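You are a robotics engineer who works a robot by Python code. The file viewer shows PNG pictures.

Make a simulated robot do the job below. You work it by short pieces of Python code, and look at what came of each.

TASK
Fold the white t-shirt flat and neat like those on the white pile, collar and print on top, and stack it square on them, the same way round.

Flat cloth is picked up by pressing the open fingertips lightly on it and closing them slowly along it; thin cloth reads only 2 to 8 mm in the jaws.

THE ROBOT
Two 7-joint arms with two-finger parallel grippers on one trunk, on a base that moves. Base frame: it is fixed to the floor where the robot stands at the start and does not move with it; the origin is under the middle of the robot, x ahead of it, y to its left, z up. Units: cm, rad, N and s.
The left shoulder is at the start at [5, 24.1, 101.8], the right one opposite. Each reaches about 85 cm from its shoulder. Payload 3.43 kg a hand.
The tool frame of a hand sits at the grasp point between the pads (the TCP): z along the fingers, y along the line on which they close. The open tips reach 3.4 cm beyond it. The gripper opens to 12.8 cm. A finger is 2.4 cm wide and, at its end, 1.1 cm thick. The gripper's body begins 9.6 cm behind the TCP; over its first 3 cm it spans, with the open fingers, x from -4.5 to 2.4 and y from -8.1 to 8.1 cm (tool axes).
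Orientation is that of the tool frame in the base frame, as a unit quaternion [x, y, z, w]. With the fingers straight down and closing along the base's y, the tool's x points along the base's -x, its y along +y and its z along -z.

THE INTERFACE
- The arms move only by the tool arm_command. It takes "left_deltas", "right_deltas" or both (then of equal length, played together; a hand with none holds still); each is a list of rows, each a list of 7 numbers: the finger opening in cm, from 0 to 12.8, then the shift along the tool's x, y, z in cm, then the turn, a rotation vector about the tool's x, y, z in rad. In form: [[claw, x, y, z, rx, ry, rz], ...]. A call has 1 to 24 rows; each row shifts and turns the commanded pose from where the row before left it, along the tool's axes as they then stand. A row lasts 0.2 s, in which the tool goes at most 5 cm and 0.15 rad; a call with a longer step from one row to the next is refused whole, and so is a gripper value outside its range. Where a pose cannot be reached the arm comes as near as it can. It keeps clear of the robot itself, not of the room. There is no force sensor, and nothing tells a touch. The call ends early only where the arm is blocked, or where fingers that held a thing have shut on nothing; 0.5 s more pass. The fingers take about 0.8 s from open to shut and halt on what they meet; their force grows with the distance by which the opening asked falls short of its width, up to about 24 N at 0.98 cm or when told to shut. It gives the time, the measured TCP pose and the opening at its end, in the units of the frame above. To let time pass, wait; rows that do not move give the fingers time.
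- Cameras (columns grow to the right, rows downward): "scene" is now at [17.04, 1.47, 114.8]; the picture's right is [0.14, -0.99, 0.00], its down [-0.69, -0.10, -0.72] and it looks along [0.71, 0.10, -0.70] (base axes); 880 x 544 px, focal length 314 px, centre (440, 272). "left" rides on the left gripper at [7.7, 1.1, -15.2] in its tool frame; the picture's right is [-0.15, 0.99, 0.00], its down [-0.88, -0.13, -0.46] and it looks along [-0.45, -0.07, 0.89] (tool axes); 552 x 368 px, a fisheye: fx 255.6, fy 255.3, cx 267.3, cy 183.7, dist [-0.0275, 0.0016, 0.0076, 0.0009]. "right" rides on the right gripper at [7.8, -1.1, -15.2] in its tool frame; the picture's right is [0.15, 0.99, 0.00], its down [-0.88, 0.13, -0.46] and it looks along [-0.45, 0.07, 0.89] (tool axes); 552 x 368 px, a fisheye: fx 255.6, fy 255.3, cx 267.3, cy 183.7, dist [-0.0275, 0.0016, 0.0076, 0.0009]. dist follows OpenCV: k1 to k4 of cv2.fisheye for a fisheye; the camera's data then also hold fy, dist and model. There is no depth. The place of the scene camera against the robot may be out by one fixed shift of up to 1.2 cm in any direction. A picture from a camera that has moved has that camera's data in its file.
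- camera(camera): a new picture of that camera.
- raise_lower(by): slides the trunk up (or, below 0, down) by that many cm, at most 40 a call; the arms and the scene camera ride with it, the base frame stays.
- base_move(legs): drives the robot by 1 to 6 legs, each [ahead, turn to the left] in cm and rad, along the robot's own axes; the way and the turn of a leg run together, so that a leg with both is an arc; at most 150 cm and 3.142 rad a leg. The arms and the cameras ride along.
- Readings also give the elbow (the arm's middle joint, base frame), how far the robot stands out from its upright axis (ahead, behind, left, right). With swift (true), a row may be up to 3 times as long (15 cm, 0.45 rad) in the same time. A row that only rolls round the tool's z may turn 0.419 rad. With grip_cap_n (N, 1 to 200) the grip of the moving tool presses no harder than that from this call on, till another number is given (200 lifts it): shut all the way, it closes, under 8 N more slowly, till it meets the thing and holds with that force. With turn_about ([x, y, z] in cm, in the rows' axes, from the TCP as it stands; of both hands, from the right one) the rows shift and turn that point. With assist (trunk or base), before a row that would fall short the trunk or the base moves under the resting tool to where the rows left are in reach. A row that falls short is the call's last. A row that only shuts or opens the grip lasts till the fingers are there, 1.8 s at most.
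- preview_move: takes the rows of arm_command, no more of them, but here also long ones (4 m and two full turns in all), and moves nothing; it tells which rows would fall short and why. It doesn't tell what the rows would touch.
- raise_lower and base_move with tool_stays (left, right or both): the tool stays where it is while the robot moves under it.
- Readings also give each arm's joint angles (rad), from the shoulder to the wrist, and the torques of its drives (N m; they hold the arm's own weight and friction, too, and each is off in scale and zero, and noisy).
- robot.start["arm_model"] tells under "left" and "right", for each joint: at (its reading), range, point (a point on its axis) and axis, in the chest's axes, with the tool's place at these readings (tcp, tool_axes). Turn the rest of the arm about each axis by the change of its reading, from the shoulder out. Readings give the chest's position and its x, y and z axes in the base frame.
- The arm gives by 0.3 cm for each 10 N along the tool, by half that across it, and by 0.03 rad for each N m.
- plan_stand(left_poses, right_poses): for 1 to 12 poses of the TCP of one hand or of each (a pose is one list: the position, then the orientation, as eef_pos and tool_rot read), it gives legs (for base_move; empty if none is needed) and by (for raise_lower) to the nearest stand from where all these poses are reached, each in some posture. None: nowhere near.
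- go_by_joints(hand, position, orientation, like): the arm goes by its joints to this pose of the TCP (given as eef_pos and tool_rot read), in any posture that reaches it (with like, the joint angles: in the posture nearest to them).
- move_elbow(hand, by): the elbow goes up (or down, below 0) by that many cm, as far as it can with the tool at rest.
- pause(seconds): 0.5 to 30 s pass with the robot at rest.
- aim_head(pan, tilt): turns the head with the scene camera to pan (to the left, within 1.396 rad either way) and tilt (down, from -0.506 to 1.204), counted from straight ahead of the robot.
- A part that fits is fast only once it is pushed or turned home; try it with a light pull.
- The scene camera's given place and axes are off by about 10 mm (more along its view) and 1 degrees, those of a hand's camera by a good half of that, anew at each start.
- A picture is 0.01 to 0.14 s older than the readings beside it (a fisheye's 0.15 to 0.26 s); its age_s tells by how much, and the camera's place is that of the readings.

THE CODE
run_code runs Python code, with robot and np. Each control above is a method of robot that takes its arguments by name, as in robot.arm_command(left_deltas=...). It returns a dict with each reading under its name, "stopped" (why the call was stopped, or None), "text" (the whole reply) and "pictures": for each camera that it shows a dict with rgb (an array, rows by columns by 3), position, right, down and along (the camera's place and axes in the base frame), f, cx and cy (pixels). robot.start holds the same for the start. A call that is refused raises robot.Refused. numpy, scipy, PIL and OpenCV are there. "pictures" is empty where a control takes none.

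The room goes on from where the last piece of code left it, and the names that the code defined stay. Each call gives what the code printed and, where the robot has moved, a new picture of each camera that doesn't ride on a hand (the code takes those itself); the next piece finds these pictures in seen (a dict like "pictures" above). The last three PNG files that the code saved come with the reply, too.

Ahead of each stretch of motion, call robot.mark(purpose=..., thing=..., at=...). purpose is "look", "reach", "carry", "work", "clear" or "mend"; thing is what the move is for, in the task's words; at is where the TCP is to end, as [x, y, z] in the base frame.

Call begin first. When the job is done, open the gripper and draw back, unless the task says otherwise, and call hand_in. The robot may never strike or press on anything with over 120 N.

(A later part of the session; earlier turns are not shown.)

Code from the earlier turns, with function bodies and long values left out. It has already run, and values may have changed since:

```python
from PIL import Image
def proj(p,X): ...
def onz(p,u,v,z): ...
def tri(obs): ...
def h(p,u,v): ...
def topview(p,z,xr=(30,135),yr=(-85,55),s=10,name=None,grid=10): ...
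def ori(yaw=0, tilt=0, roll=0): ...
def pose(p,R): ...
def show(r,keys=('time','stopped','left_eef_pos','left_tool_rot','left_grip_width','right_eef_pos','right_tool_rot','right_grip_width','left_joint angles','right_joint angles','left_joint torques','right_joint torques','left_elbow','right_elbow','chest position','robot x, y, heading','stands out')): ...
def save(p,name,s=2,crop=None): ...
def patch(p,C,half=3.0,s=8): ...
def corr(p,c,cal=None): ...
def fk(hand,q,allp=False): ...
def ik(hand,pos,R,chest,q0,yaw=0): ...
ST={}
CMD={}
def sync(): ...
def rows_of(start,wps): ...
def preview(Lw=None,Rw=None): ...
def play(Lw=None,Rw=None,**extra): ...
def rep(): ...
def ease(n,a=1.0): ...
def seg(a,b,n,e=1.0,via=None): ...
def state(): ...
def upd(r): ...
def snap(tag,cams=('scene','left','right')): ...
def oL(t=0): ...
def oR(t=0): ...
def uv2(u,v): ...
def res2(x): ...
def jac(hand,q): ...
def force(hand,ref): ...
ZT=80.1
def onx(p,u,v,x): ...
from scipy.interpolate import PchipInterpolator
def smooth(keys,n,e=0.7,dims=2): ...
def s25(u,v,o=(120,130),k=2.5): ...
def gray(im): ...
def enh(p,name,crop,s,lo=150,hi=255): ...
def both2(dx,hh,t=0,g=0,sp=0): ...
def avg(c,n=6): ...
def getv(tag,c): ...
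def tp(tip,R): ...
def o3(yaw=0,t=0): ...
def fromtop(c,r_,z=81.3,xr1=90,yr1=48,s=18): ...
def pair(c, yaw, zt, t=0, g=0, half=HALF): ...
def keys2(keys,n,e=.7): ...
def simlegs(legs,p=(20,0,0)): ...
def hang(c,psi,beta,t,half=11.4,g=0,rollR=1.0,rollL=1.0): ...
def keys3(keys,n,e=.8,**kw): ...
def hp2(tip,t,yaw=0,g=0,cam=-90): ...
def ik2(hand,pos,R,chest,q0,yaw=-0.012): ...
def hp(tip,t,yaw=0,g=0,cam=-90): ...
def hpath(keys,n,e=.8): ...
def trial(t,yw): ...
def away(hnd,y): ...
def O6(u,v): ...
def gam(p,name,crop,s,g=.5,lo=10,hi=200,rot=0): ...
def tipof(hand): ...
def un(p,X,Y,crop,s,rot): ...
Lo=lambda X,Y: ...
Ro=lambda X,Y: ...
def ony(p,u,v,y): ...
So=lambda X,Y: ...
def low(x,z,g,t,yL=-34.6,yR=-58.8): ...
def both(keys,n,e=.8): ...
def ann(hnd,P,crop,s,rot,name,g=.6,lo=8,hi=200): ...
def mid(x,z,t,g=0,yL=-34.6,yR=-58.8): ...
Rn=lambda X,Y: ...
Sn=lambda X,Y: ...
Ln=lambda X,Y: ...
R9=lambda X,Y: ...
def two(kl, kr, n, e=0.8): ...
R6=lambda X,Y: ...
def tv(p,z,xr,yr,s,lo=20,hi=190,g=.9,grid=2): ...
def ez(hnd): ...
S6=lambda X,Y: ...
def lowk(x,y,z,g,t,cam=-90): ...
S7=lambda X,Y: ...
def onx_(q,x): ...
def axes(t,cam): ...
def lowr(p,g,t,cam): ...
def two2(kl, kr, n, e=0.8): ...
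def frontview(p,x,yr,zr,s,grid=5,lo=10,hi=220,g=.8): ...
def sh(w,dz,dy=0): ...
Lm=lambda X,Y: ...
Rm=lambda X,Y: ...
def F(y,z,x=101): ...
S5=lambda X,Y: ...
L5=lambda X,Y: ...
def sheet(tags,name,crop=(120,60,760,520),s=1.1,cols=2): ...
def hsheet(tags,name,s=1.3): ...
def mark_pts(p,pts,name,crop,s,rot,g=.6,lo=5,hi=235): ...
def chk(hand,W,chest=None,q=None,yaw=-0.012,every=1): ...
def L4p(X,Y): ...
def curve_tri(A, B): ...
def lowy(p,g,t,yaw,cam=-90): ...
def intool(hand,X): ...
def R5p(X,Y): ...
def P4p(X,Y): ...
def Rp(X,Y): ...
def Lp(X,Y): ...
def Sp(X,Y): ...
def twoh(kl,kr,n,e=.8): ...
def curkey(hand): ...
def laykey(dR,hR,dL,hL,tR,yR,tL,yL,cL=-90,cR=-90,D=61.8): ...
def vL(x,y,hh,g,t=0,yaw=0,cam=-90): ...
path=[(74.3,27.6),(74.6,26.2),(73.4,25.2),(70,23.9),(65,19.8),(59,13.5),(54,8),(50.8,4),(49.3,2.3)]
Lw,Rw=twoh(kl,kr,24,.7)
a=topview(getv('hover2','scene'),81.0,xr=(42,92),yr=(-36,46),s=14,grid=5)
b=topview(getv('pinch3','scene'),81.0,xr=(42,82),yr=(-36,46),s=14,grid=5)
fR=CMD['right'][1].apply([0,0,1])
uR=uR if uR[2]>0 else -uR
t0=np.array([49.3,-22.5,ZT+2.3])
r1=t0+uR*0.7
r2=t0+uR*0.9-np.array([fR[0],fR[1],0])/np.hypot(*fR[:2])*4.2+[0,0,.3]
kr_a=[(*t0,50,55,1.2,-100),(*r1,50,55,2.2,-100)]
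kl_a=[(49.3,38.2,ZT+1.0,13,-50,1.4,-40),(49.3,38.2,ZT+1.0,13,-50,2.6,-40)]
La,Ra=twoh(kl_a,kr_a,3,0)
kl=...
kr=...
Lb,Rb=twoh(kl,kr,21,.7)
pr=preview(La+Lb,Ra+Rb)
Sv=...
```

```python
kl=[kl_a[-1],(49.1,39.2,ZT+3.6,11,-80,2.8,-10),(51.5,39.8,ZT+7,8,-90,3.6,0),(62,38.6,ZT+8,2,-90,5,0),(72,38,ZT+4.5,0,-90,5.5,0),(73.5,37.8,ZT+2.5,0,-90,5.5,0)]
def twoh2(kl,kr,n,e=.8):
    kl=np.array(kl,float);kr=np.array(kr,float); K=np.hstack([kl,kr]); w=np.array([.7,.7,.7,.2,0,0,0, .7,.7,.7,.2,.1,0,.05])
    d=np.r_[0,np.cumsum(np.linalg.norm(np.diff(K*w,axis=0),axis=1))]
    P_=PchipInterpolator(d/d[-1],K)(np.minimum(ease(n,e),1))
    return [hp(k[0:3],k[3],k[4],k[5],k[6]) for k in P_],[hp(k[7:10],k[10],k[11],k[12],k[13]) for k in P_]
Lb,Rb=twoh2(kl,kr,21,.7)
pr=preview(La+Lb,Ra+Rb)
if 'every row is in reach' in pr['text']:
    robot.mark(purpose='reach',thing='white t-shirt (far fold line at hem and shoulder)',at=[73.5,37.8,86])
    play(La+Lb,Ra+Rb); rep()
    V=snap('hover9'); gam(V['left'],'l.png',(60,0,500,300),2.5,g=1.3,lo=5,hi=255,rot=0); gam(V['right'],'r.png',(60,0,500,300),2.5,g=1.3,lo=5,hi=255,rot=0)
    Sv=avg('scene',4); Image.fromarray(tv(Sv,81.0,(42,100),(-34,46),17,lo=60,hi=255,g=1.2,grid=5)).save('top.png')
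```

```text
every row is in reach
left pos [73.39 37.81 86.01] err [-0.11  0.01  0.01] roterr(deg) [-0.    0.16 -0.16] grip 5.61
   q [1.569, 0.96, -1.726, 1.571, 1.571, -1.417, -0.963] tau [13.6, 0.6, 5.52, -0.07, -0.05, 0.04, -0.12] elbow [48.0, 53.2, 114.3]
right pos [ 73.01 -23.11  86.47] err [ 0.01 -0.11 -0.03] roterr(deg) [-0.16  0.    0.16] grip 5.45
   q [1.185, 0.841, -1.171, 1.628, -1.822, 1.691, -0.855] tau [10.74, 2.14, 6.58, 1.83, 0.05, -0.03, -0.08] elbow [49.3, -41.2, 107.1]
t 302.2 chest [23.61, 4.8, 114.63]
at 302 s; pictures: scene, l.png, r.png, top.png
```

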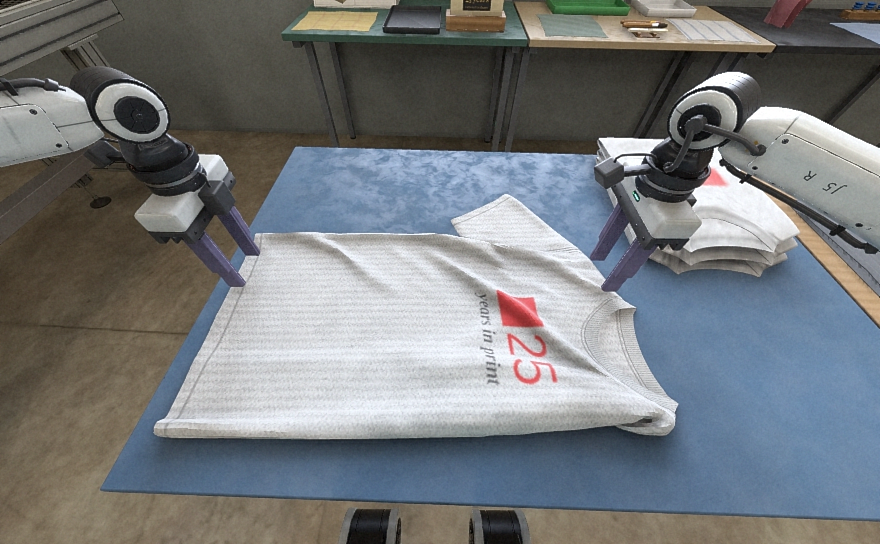

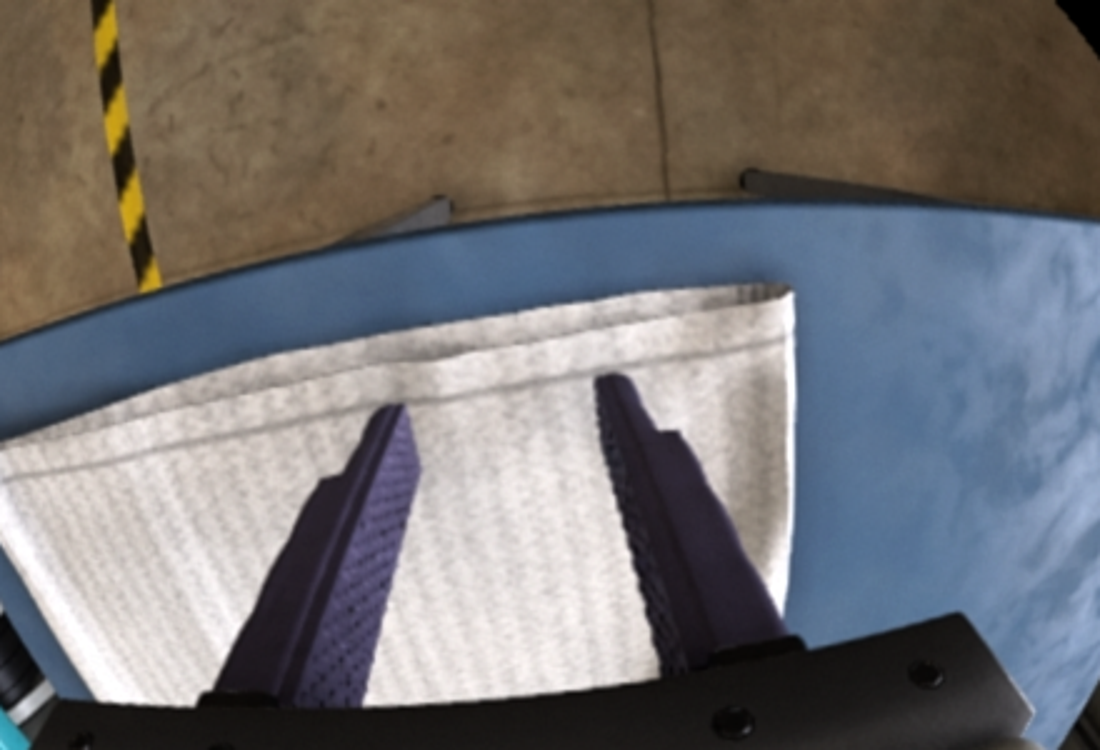

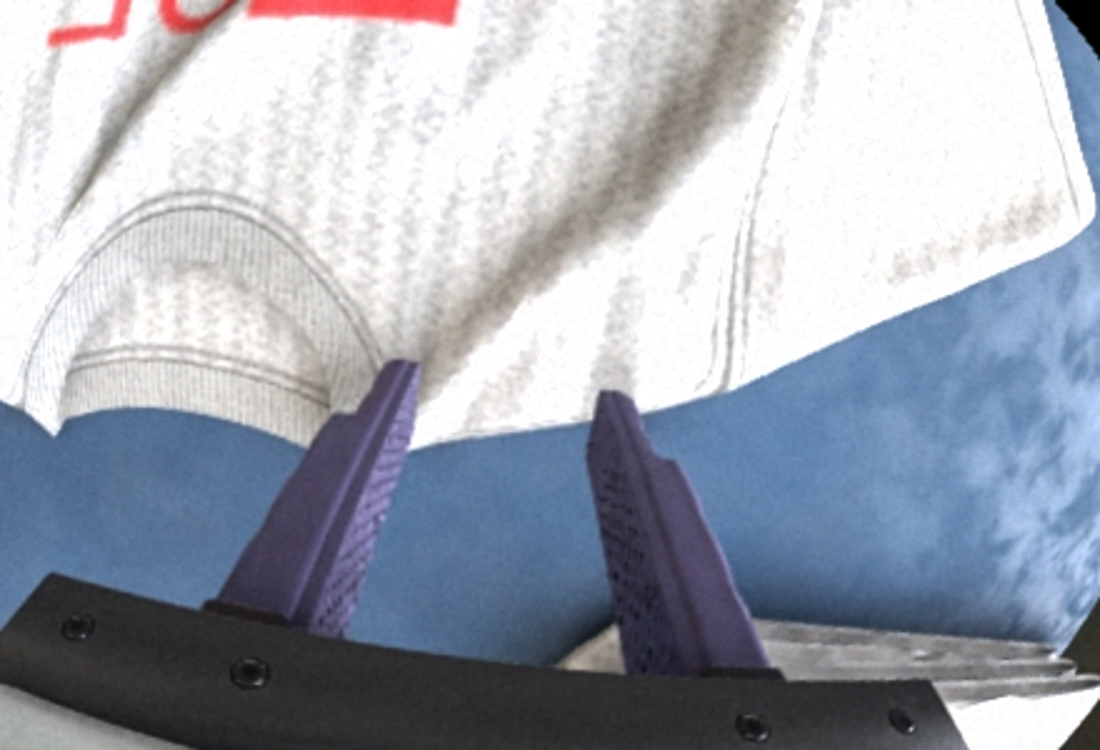

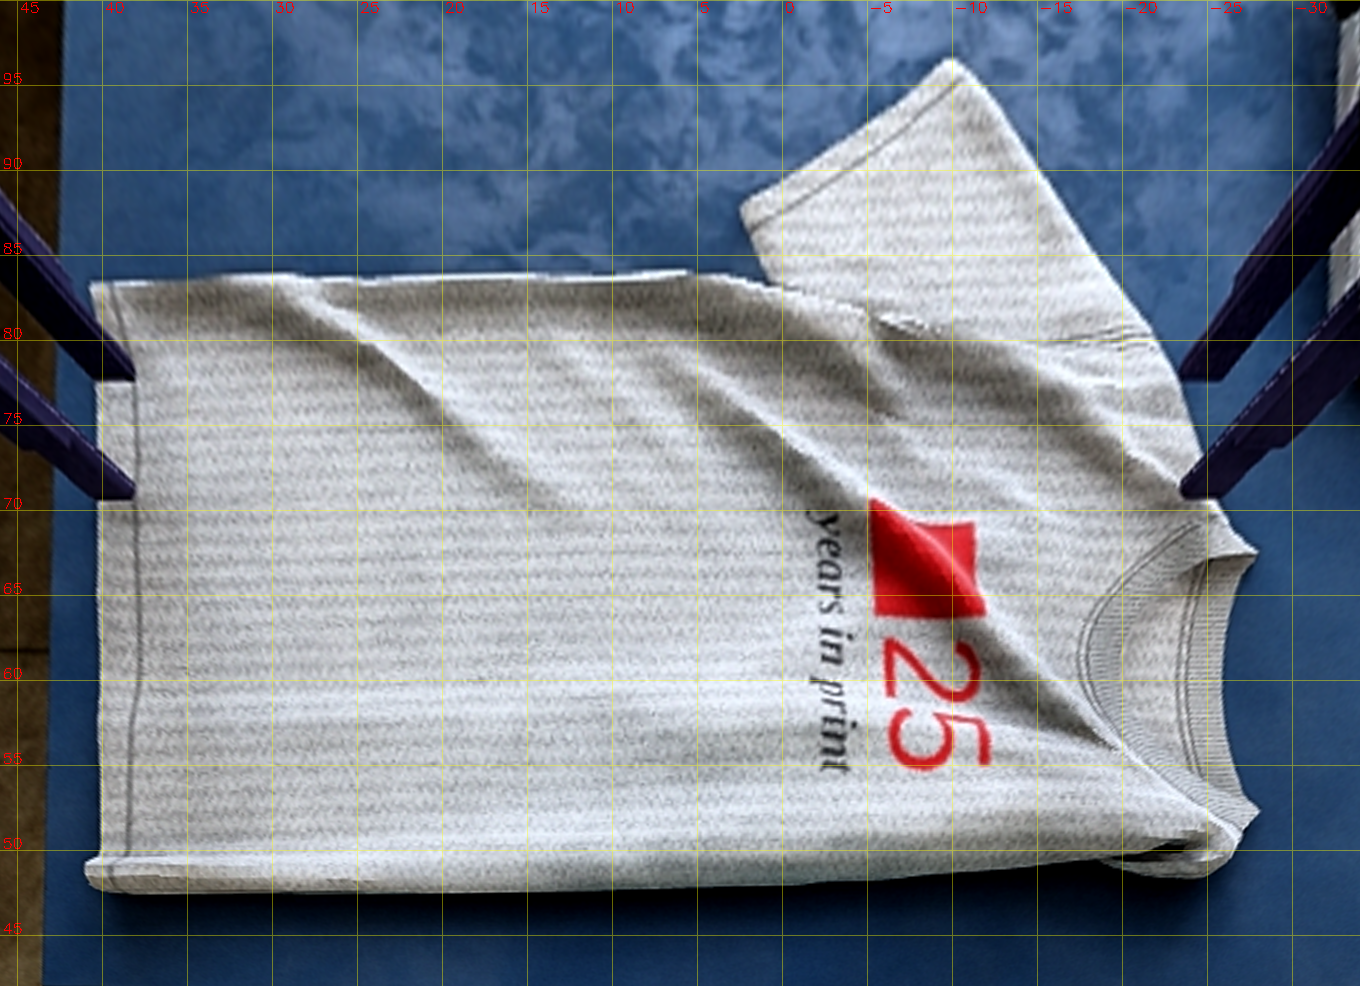

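```python
Sv=avg('scene',8); Rv=avg('right',5); Lv=avg('left',4)
gam(Sv,'s.png',(560,350,700,455),9.5,g=1.4,lo=30,hi=255)
gam(Rv,'r.png',(0,60,200,260),5.5,g=1.6,lo=30,hi=255)
a=tv(Rv,80.7,(44,86),(-32,-8),26,lo=60,hi=255,g=1.6,grid=2); b=tv(Lv,80.6,(44,86),(28,46),26,lo=60,hi=255,g=1.6,grid=2)
Image.fromarray(np.hstack([b,a])).save('top.png')
```

```text
at 302 s; pictures: s.png, r.png, top.png
```

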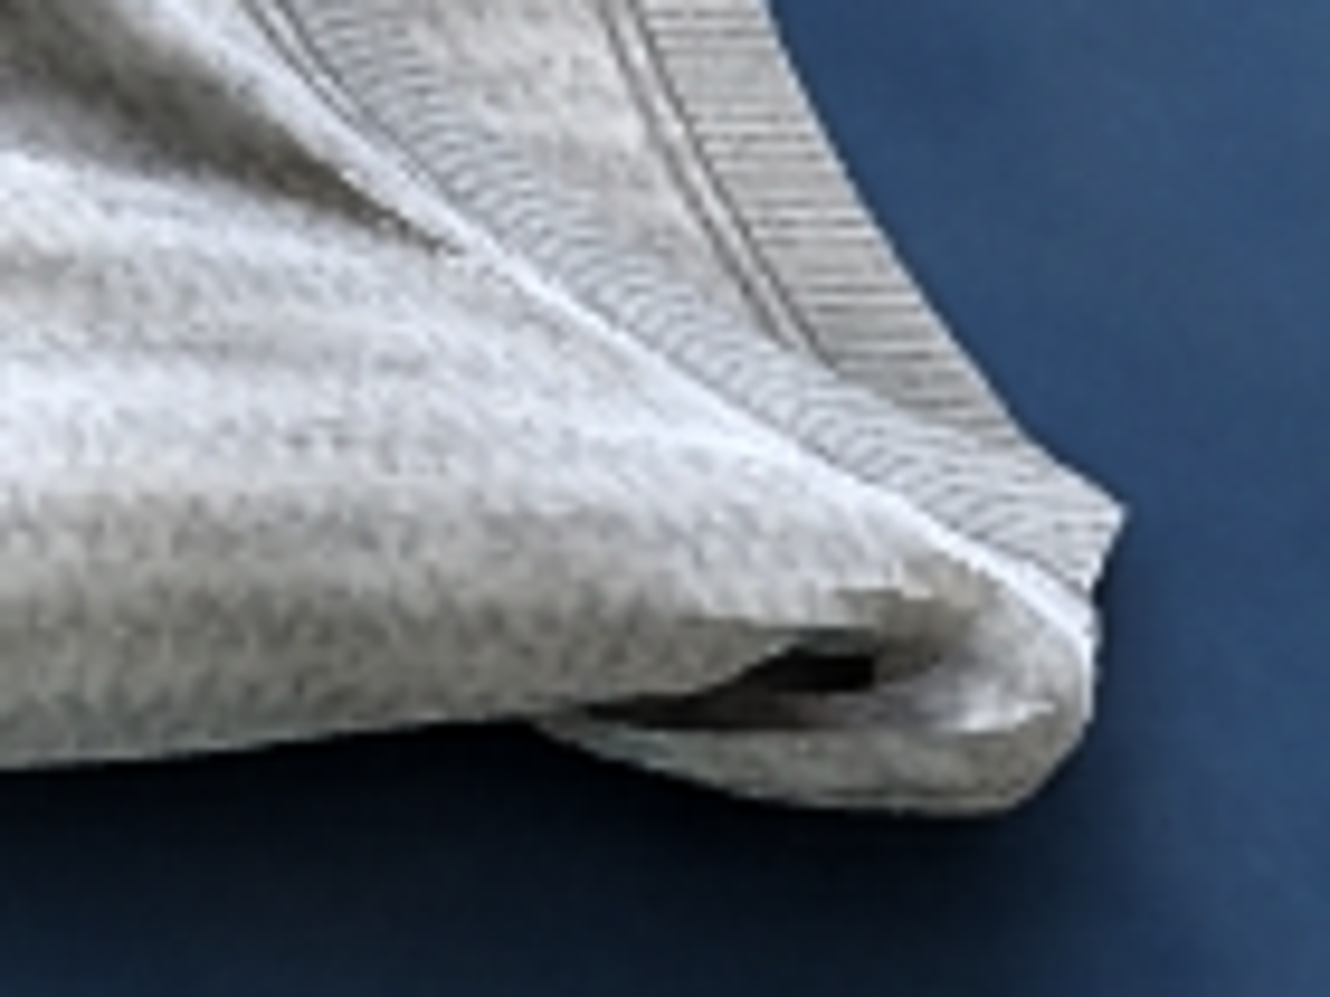

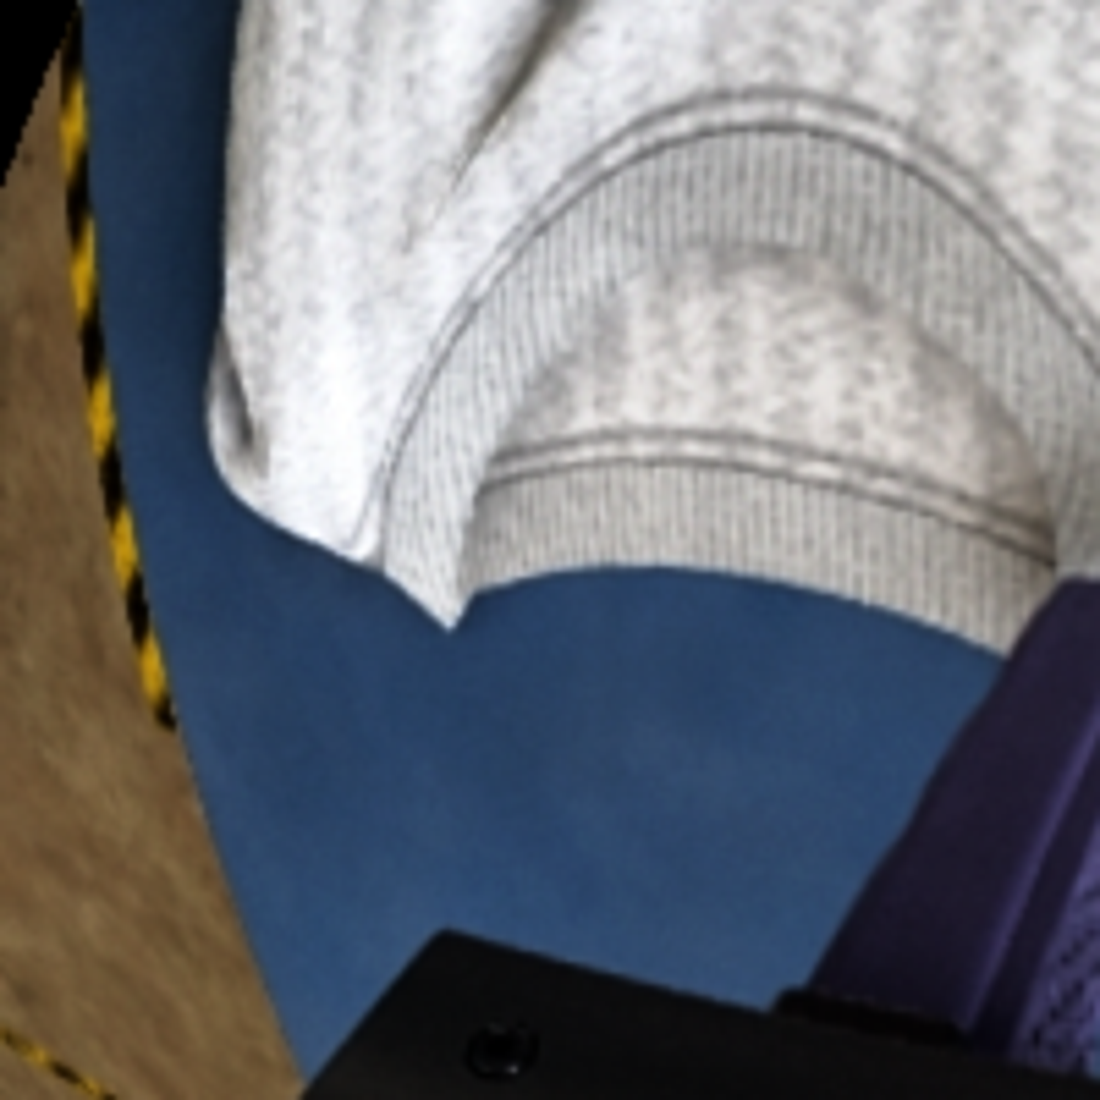

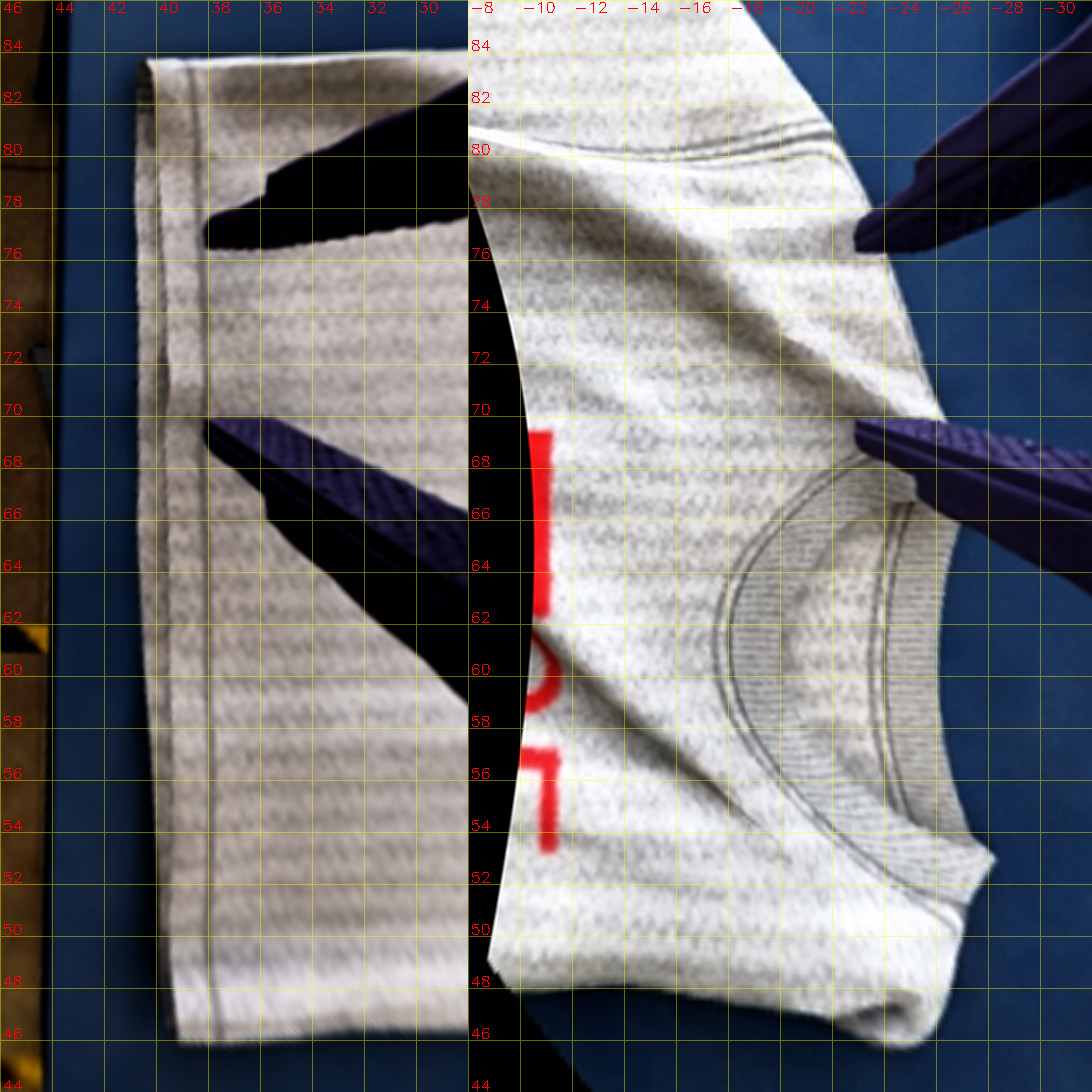

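```python
qL=np.array([73.5,37.7]); qR=np.array([72.8,-22.7])
def b9(dx,hh,t=0,g=0,sp=0): return hp((qL[0]+dx,qL[1]+sp,ZT+hh),t,0,g,-90),hp((qR[0]+dx,qR[1]-sp,ZT+hh),t,0,g,-90)
a,b=b9(0,.9,0,5.5)
play(seg(CMD['left'],a,3),seg(CMD['right'],b,3)); REF=dict(ST)
a,b=b9(0,-.05,0,5.5); play(seg(CMD['left'],a,3,0),seg(CMD['right'],b,3,0)); f=[force(x,REF) for x in('left','right')]; print(f,ez('left'),ez('right'))
if min(ez('left'),ez('right'))>0.08 and max(f[0][2],f[1][2])<16:
    robot.mark(purpose='work',thing='white t-shirt (pinch the far fold line)',at=[71.2,37.7,83.4])
    K=[b9(-(5.5-g)/2*.85,-.08,0,g) for g in np.linspace(5.5,0,13)[1:]]
    play([k[0] for k in K],[k[1] for k in K]); rep(); print([force(x,REF) for x in('left','right')])
V=snap('pinch9'); gam(V['left'],'l.png',(60,0,500,300),2.5,g=1.3,lo=5,hi=255,rot=0); gam(V['right'],'r.png',(60,0,500,300),2.5,g=1.5,lo=5,hi=255,rot=0)
```

```text
[array([-0.2 , -0.15,  4.26]), array([-0.02, -0.25,  3.78])] 0.25 0.23999999999999488
left pos [71.25 37.66 83.7 ] err [ 0.09 -0.04  0.28] roterr(deg) [ 0.   -0.49 -0.08] grip 0.55
   q [1.538, 1.011, -1.761, 1.667, 1.525, -1.349, -0.909] tau [10.06, 1.43, 3.51, 0.07, 0.26, -0.4, -0.09] elbow [46.8, 54.1, 113.8]
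right pos [ 70.7  -22.72  83.7 ] err [ 0.24 -0.02  0.28] roterr(deg) [-0.08 -0.41  0.16] grip 0.53
   q [1.11, 0.888, -1.189, 1.723, -1.855, 1.625, -0.803] tau [8.6, 2.13, 5.11, 1.25, 0.3, 0.26, -0.15] elbow [47.7, -42.2, 106.1]
t 308.0 chest [23.57, 4.78, 114.75]
[array([ 0.37, -0.54,  7.98]), array([1.79, 0.81, 4.67])]
at 308 s; pictures: scene, l.png, r.png
```

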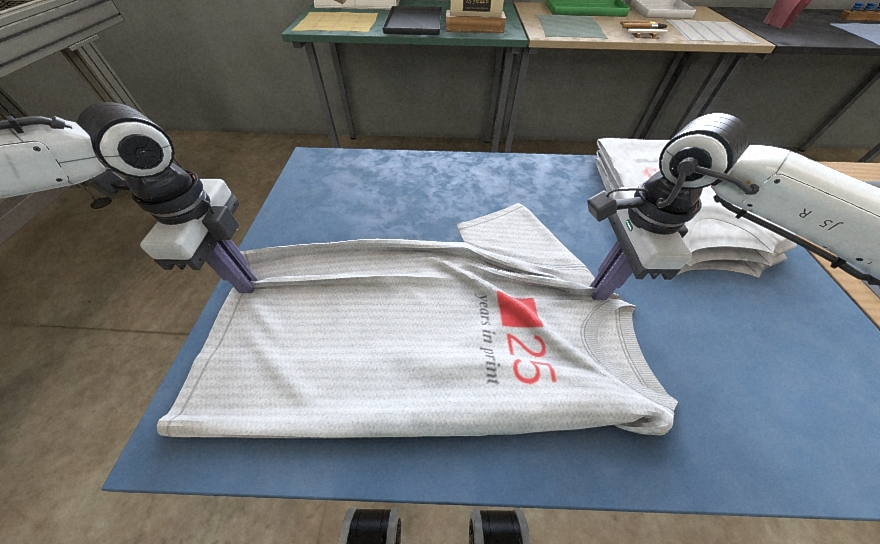

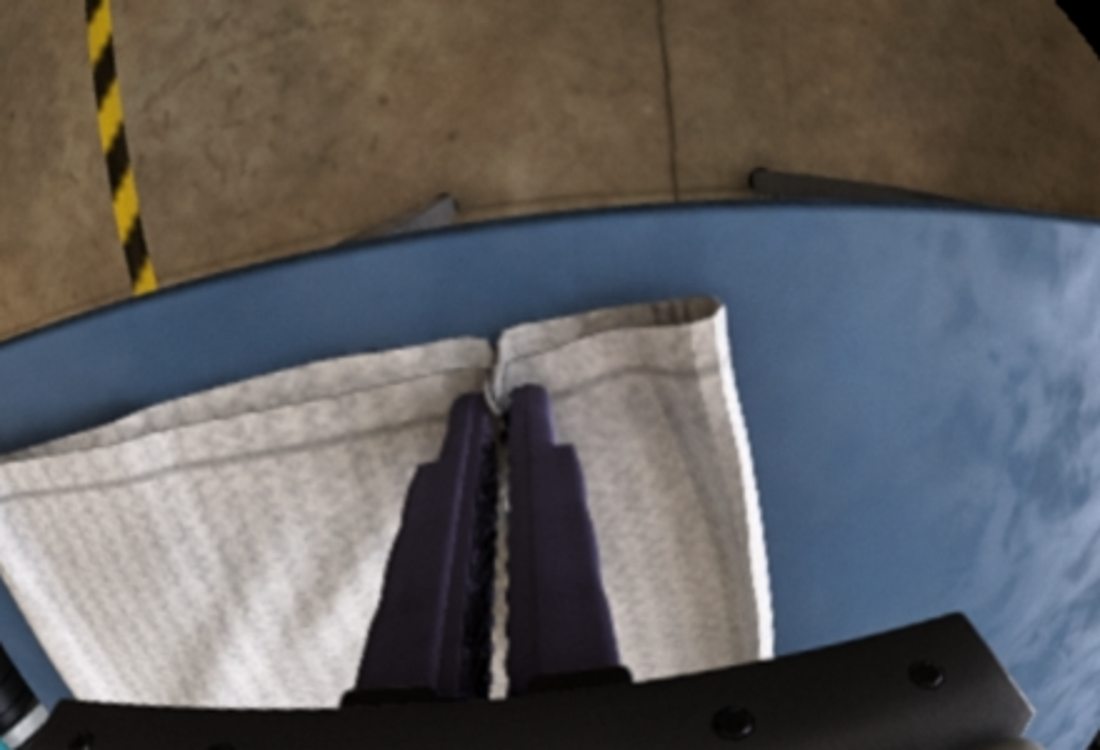

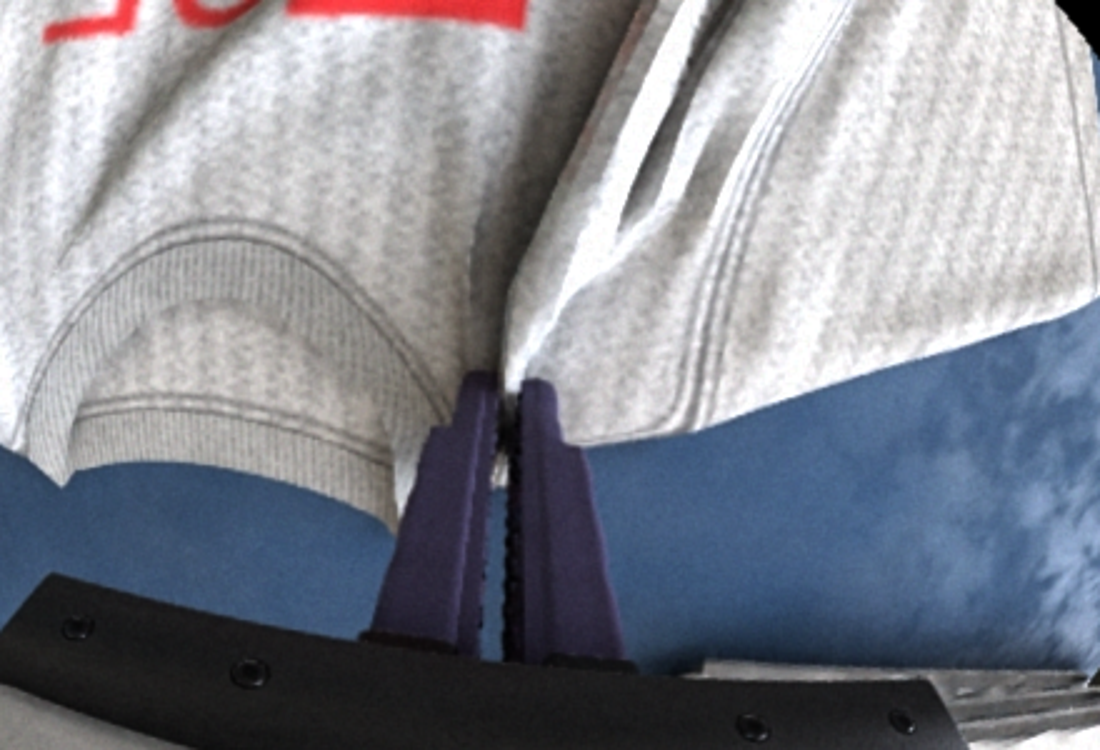

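```python
path=smooth([(-2.34,-0.08,0),(-2.6,1.5,0.05),(-5.5,6,0.25),(-9.5,11,0.45),(-16,17.3,0.55),(-21.5,22,0.6),(-24.7,24.7,0.6)],20,e=.85)
K=[b9(dx,hh,0,0,sp) for dx,hh,sp in path]
pr=preview([k[0] for k in K],[k[1] for k in K])
if 'every row is in reach' in pr['text']:
    robot.mark(purpose='work',thing='white t-shirt (fold the far side under)',at=[float(v) for v in K[-1][0][0]])
    play([k[0] for k in K],[k[1] for k in K]); rep()
    V=snap('lift9'); gam(V['left'],'l.png',(0,0,552,368),2.2,g=1.0,lo=5,hi=255,rot=0); gam(V['right'],'r.png',(0,0,552,368),2.2,g=1.0,lo=5,hi=255,rot=0)
```

```text
every row is in reach
left pos [ 48.79  38.33 108.13] err [-0.01  0.03 -0.07] roterr(deg) [-0.16 -0.   -0.16] grip 0.51
   q [2.318, 1.47, -1.614, 2.32, 2.138, -2.007, -0.595] tau [4.75, -5.59, 3.86, -3.03, -0.03, -0.22, -0.06] elbow [32.4, 59.6, 118.0]
right pos [ 48.22 -23.31 108.19] err [ 0.12 -0.01 -0.01] roterr(deg) [-0.24 -0.08  0.16] grip 0.51
   q [1.784, 1.265, -1.018, 2.384, -0.934, 2.011, -0.29] tau [5.23, -1.35, 4.45, -2.76, 0.11, 0.26, -0.11] elbow [39.1, -48.4, 118.0]
t 312.5 chest [23.62, 4.8, 114.63]
at 313 s; pictures: scene, l.png, r.png
```

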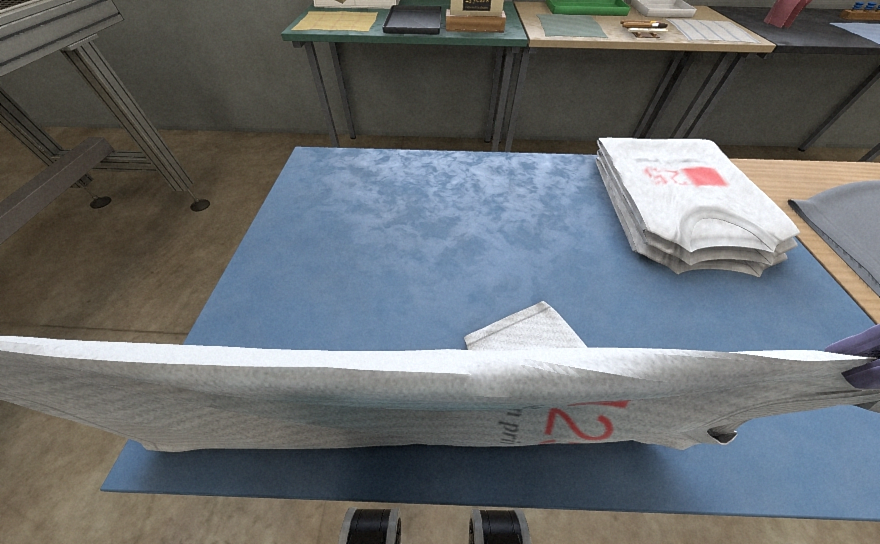

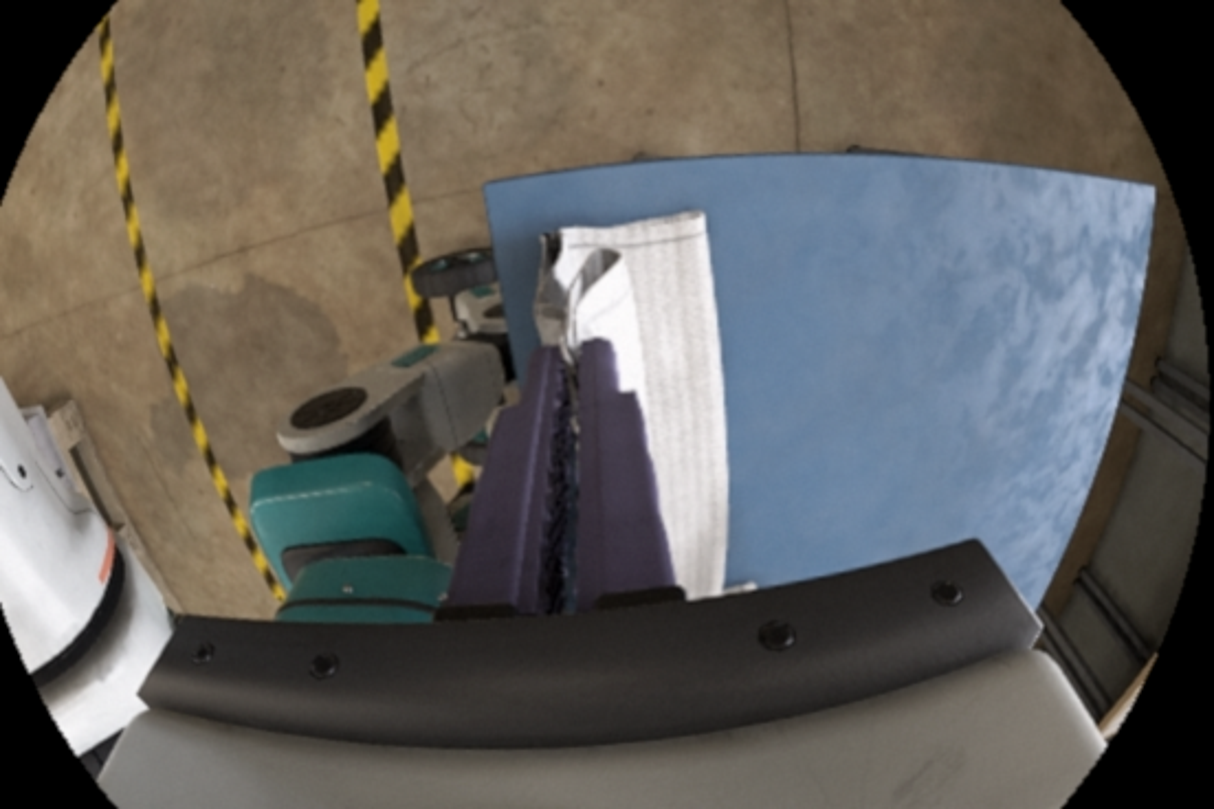

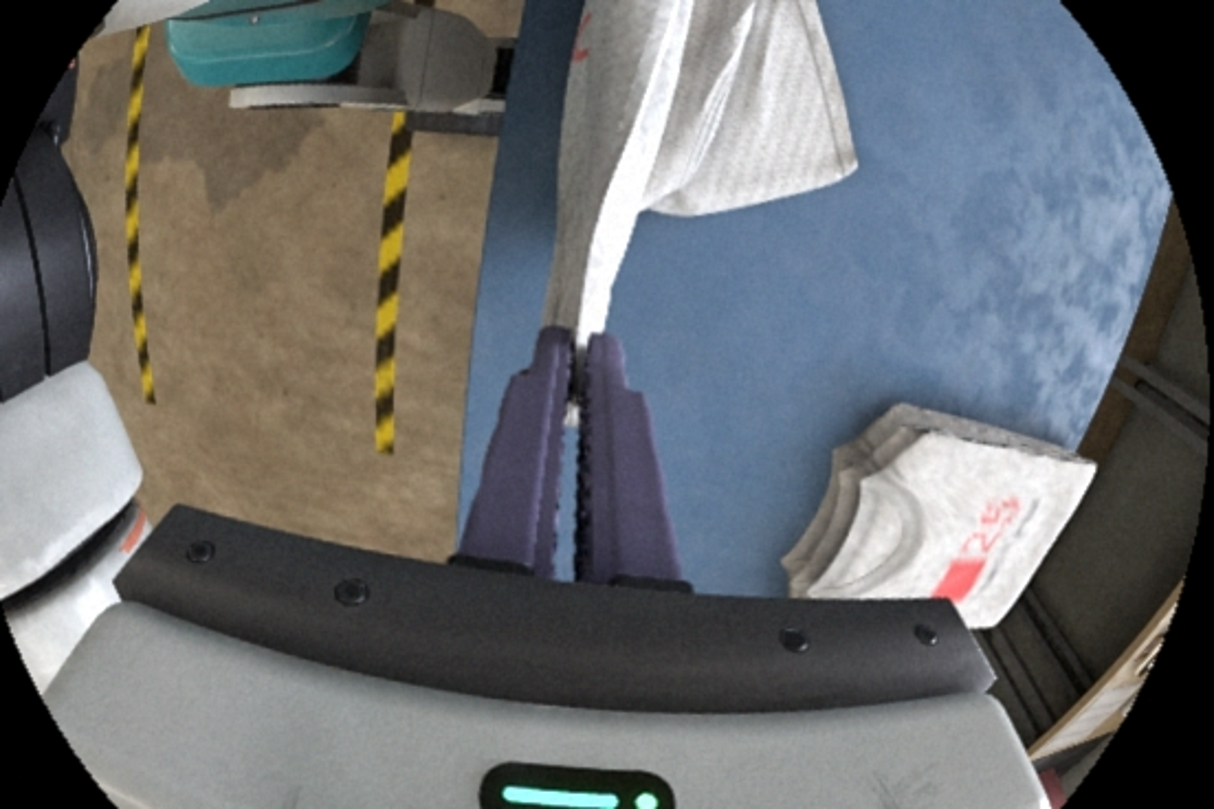

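```python
Rv=avg('right',5); Lv=avg('left',5); Sv=avg('scene',3)
gam(Rv,'r.png',(220,0,420,160),6.5,g=1.5,lo=20,hi=255); gam(getv('lift2b','left'),'l0.png',(160,0,420,200),4,g=1.3,lo=20,hi=255)
gam(Sv,'s.png',(420,280,880,480),3,g=1.0,lo=20,hi=240)
print('ridge',[ (y,tri([(Rv,u,v),(Sv,a,b)])) for y,u,v,a,b in []])
print(onz(Sv,543,301,80.6),onz(Sv,465,337,80.6))
```

```text
ridge []
[ 68.73 -12.95  80.6 ] [61.92  0.5  80.6 ]
at 314 s; pictures: r.png, l0.png, s.png
```

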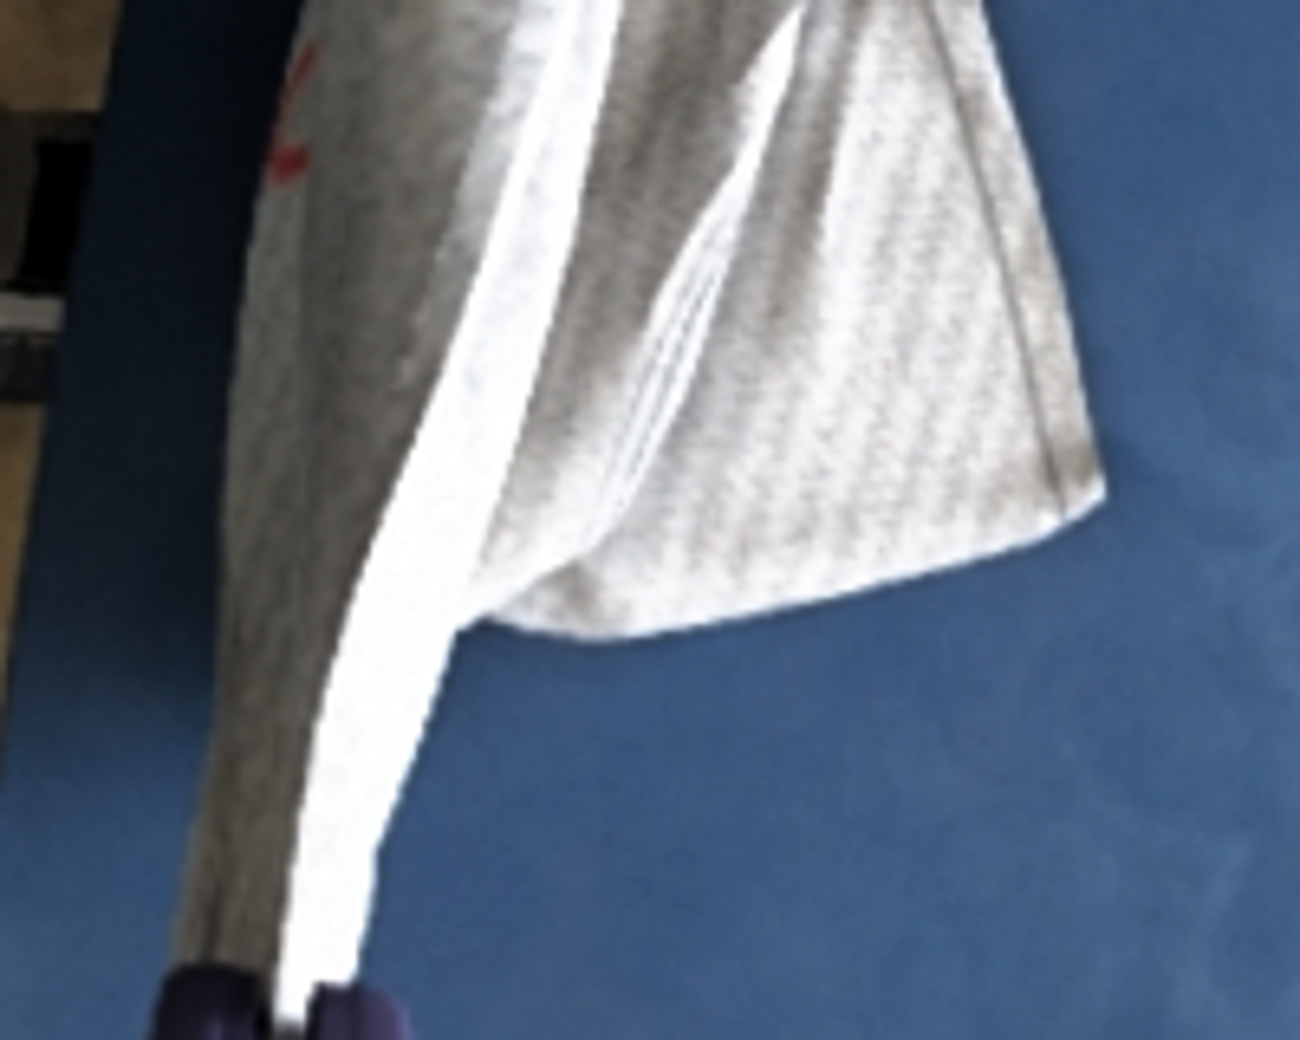

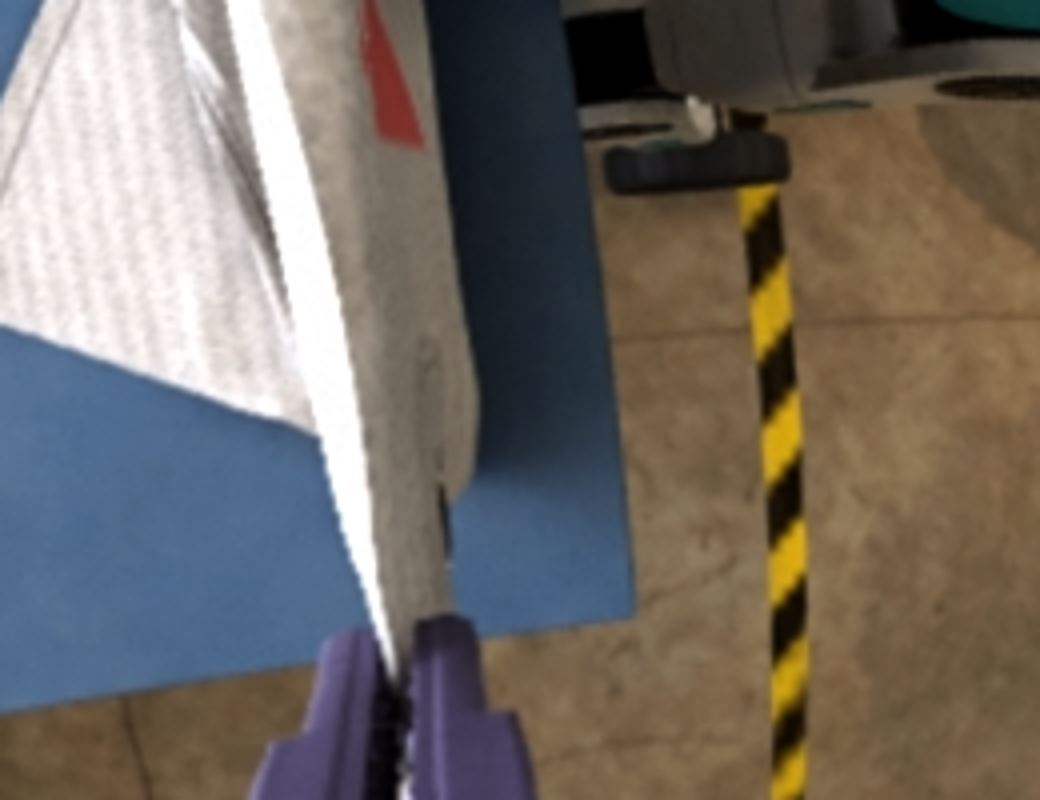

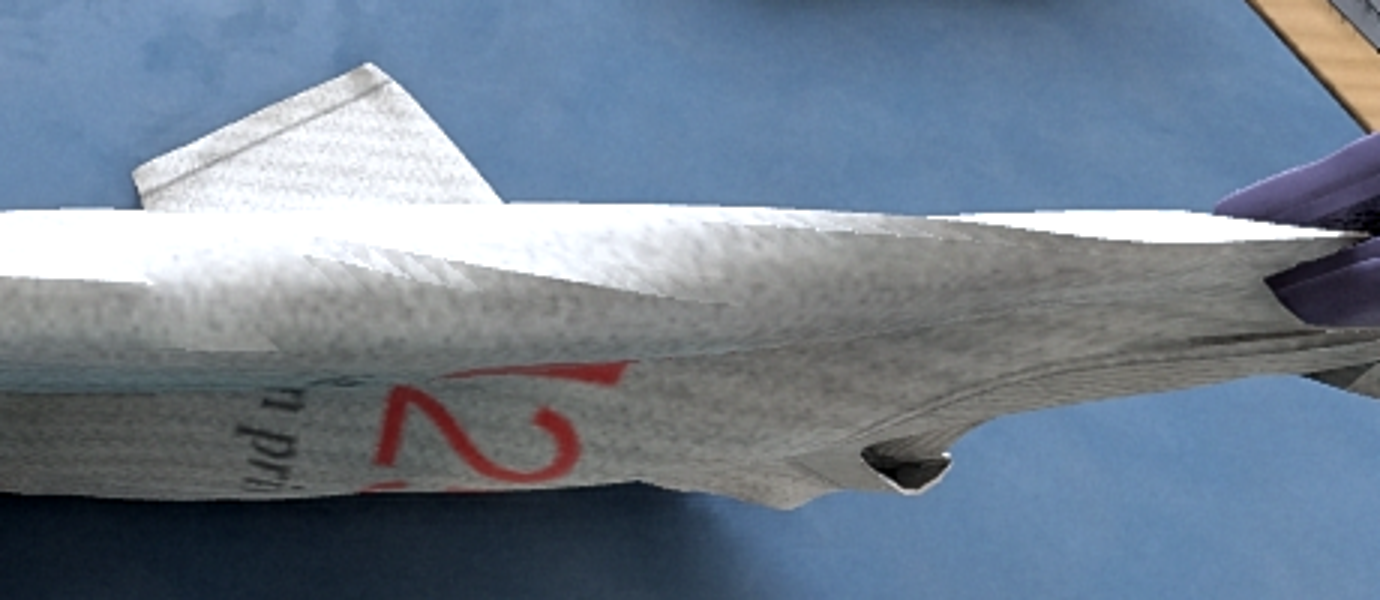

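```python
path=smooth([(-24.7,24.7,0,.6),(-24.0,23.2,0,.7),(-20.5,21.7,0,.75),(-15.3,17.5,-3,.75),(-9.6,11.3,-8,.75),(-4.9,5.5,-14,.7),(-1.7,1.5,-18,.55)],23,e=.7)
K=[b9(dx,hh,t,0,sp) for dx,hh,t,sp in path]
pr=preview([k[0] for k in K],[k[1] for k in K])
if 'every row is in reach' in pr['text']:
    robot.mark(purpose='work',thing='white t-shirt (fold the far side under)',at=[float(v) for v in K[-1][0][0]])
    play([k[0] for k in K],[k[1] for k in K]); rep()
    V=snap('lay9'); gam(V['left'],'l.png',(0,0,552,368),2.2,g=1.3,lo=5,hi=255,rot=0); gam(V['right'],'r.png',(0,0,552,368),2.2,g=1.4,lo=5,hi=255,rot=0)
    Sv=avg('scene',4); Image.fromarray(tv(Sv,81.3,(42,86),(-34,46),17,lo=60,hi=255,g=1.3,grid=5)).save('top.png')
```

```text
every row is in reach
left pos [72.79 38.21 84.83] err [-0.06 -0.04 -0.  ] roterr(deg) [ 0.04 -0.02 -0.25] grip 0.51
   q [1.623, 0.733, -1.923, 1.185, 1.857, -1.583, -1.168] tau [16.81, 0.71, 4.79, -0.78, -0.08, -0.16, -0.01] elbow [52.9, 48.3, 115.2]
right pos [ 72.27 -23.27  84.8 ] err [ 0.12 -0.02 -0.03] roterr(deg) [-0.09 -0.18 -0.07] grip 0.51
   q [1.335, 0.691, -1.412, 1.265, -1.58, 1.785, -0.993] tau [12.49, 0.88, 5.77, 1.35, 0.24, 0.31, -0.12] elbow [53.1, -37.6, 109.0]
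t 318.7 chest [23.6, 4.8, 114.61]
at 319 s; pictures: scene, l.png, r.png, top.png
```

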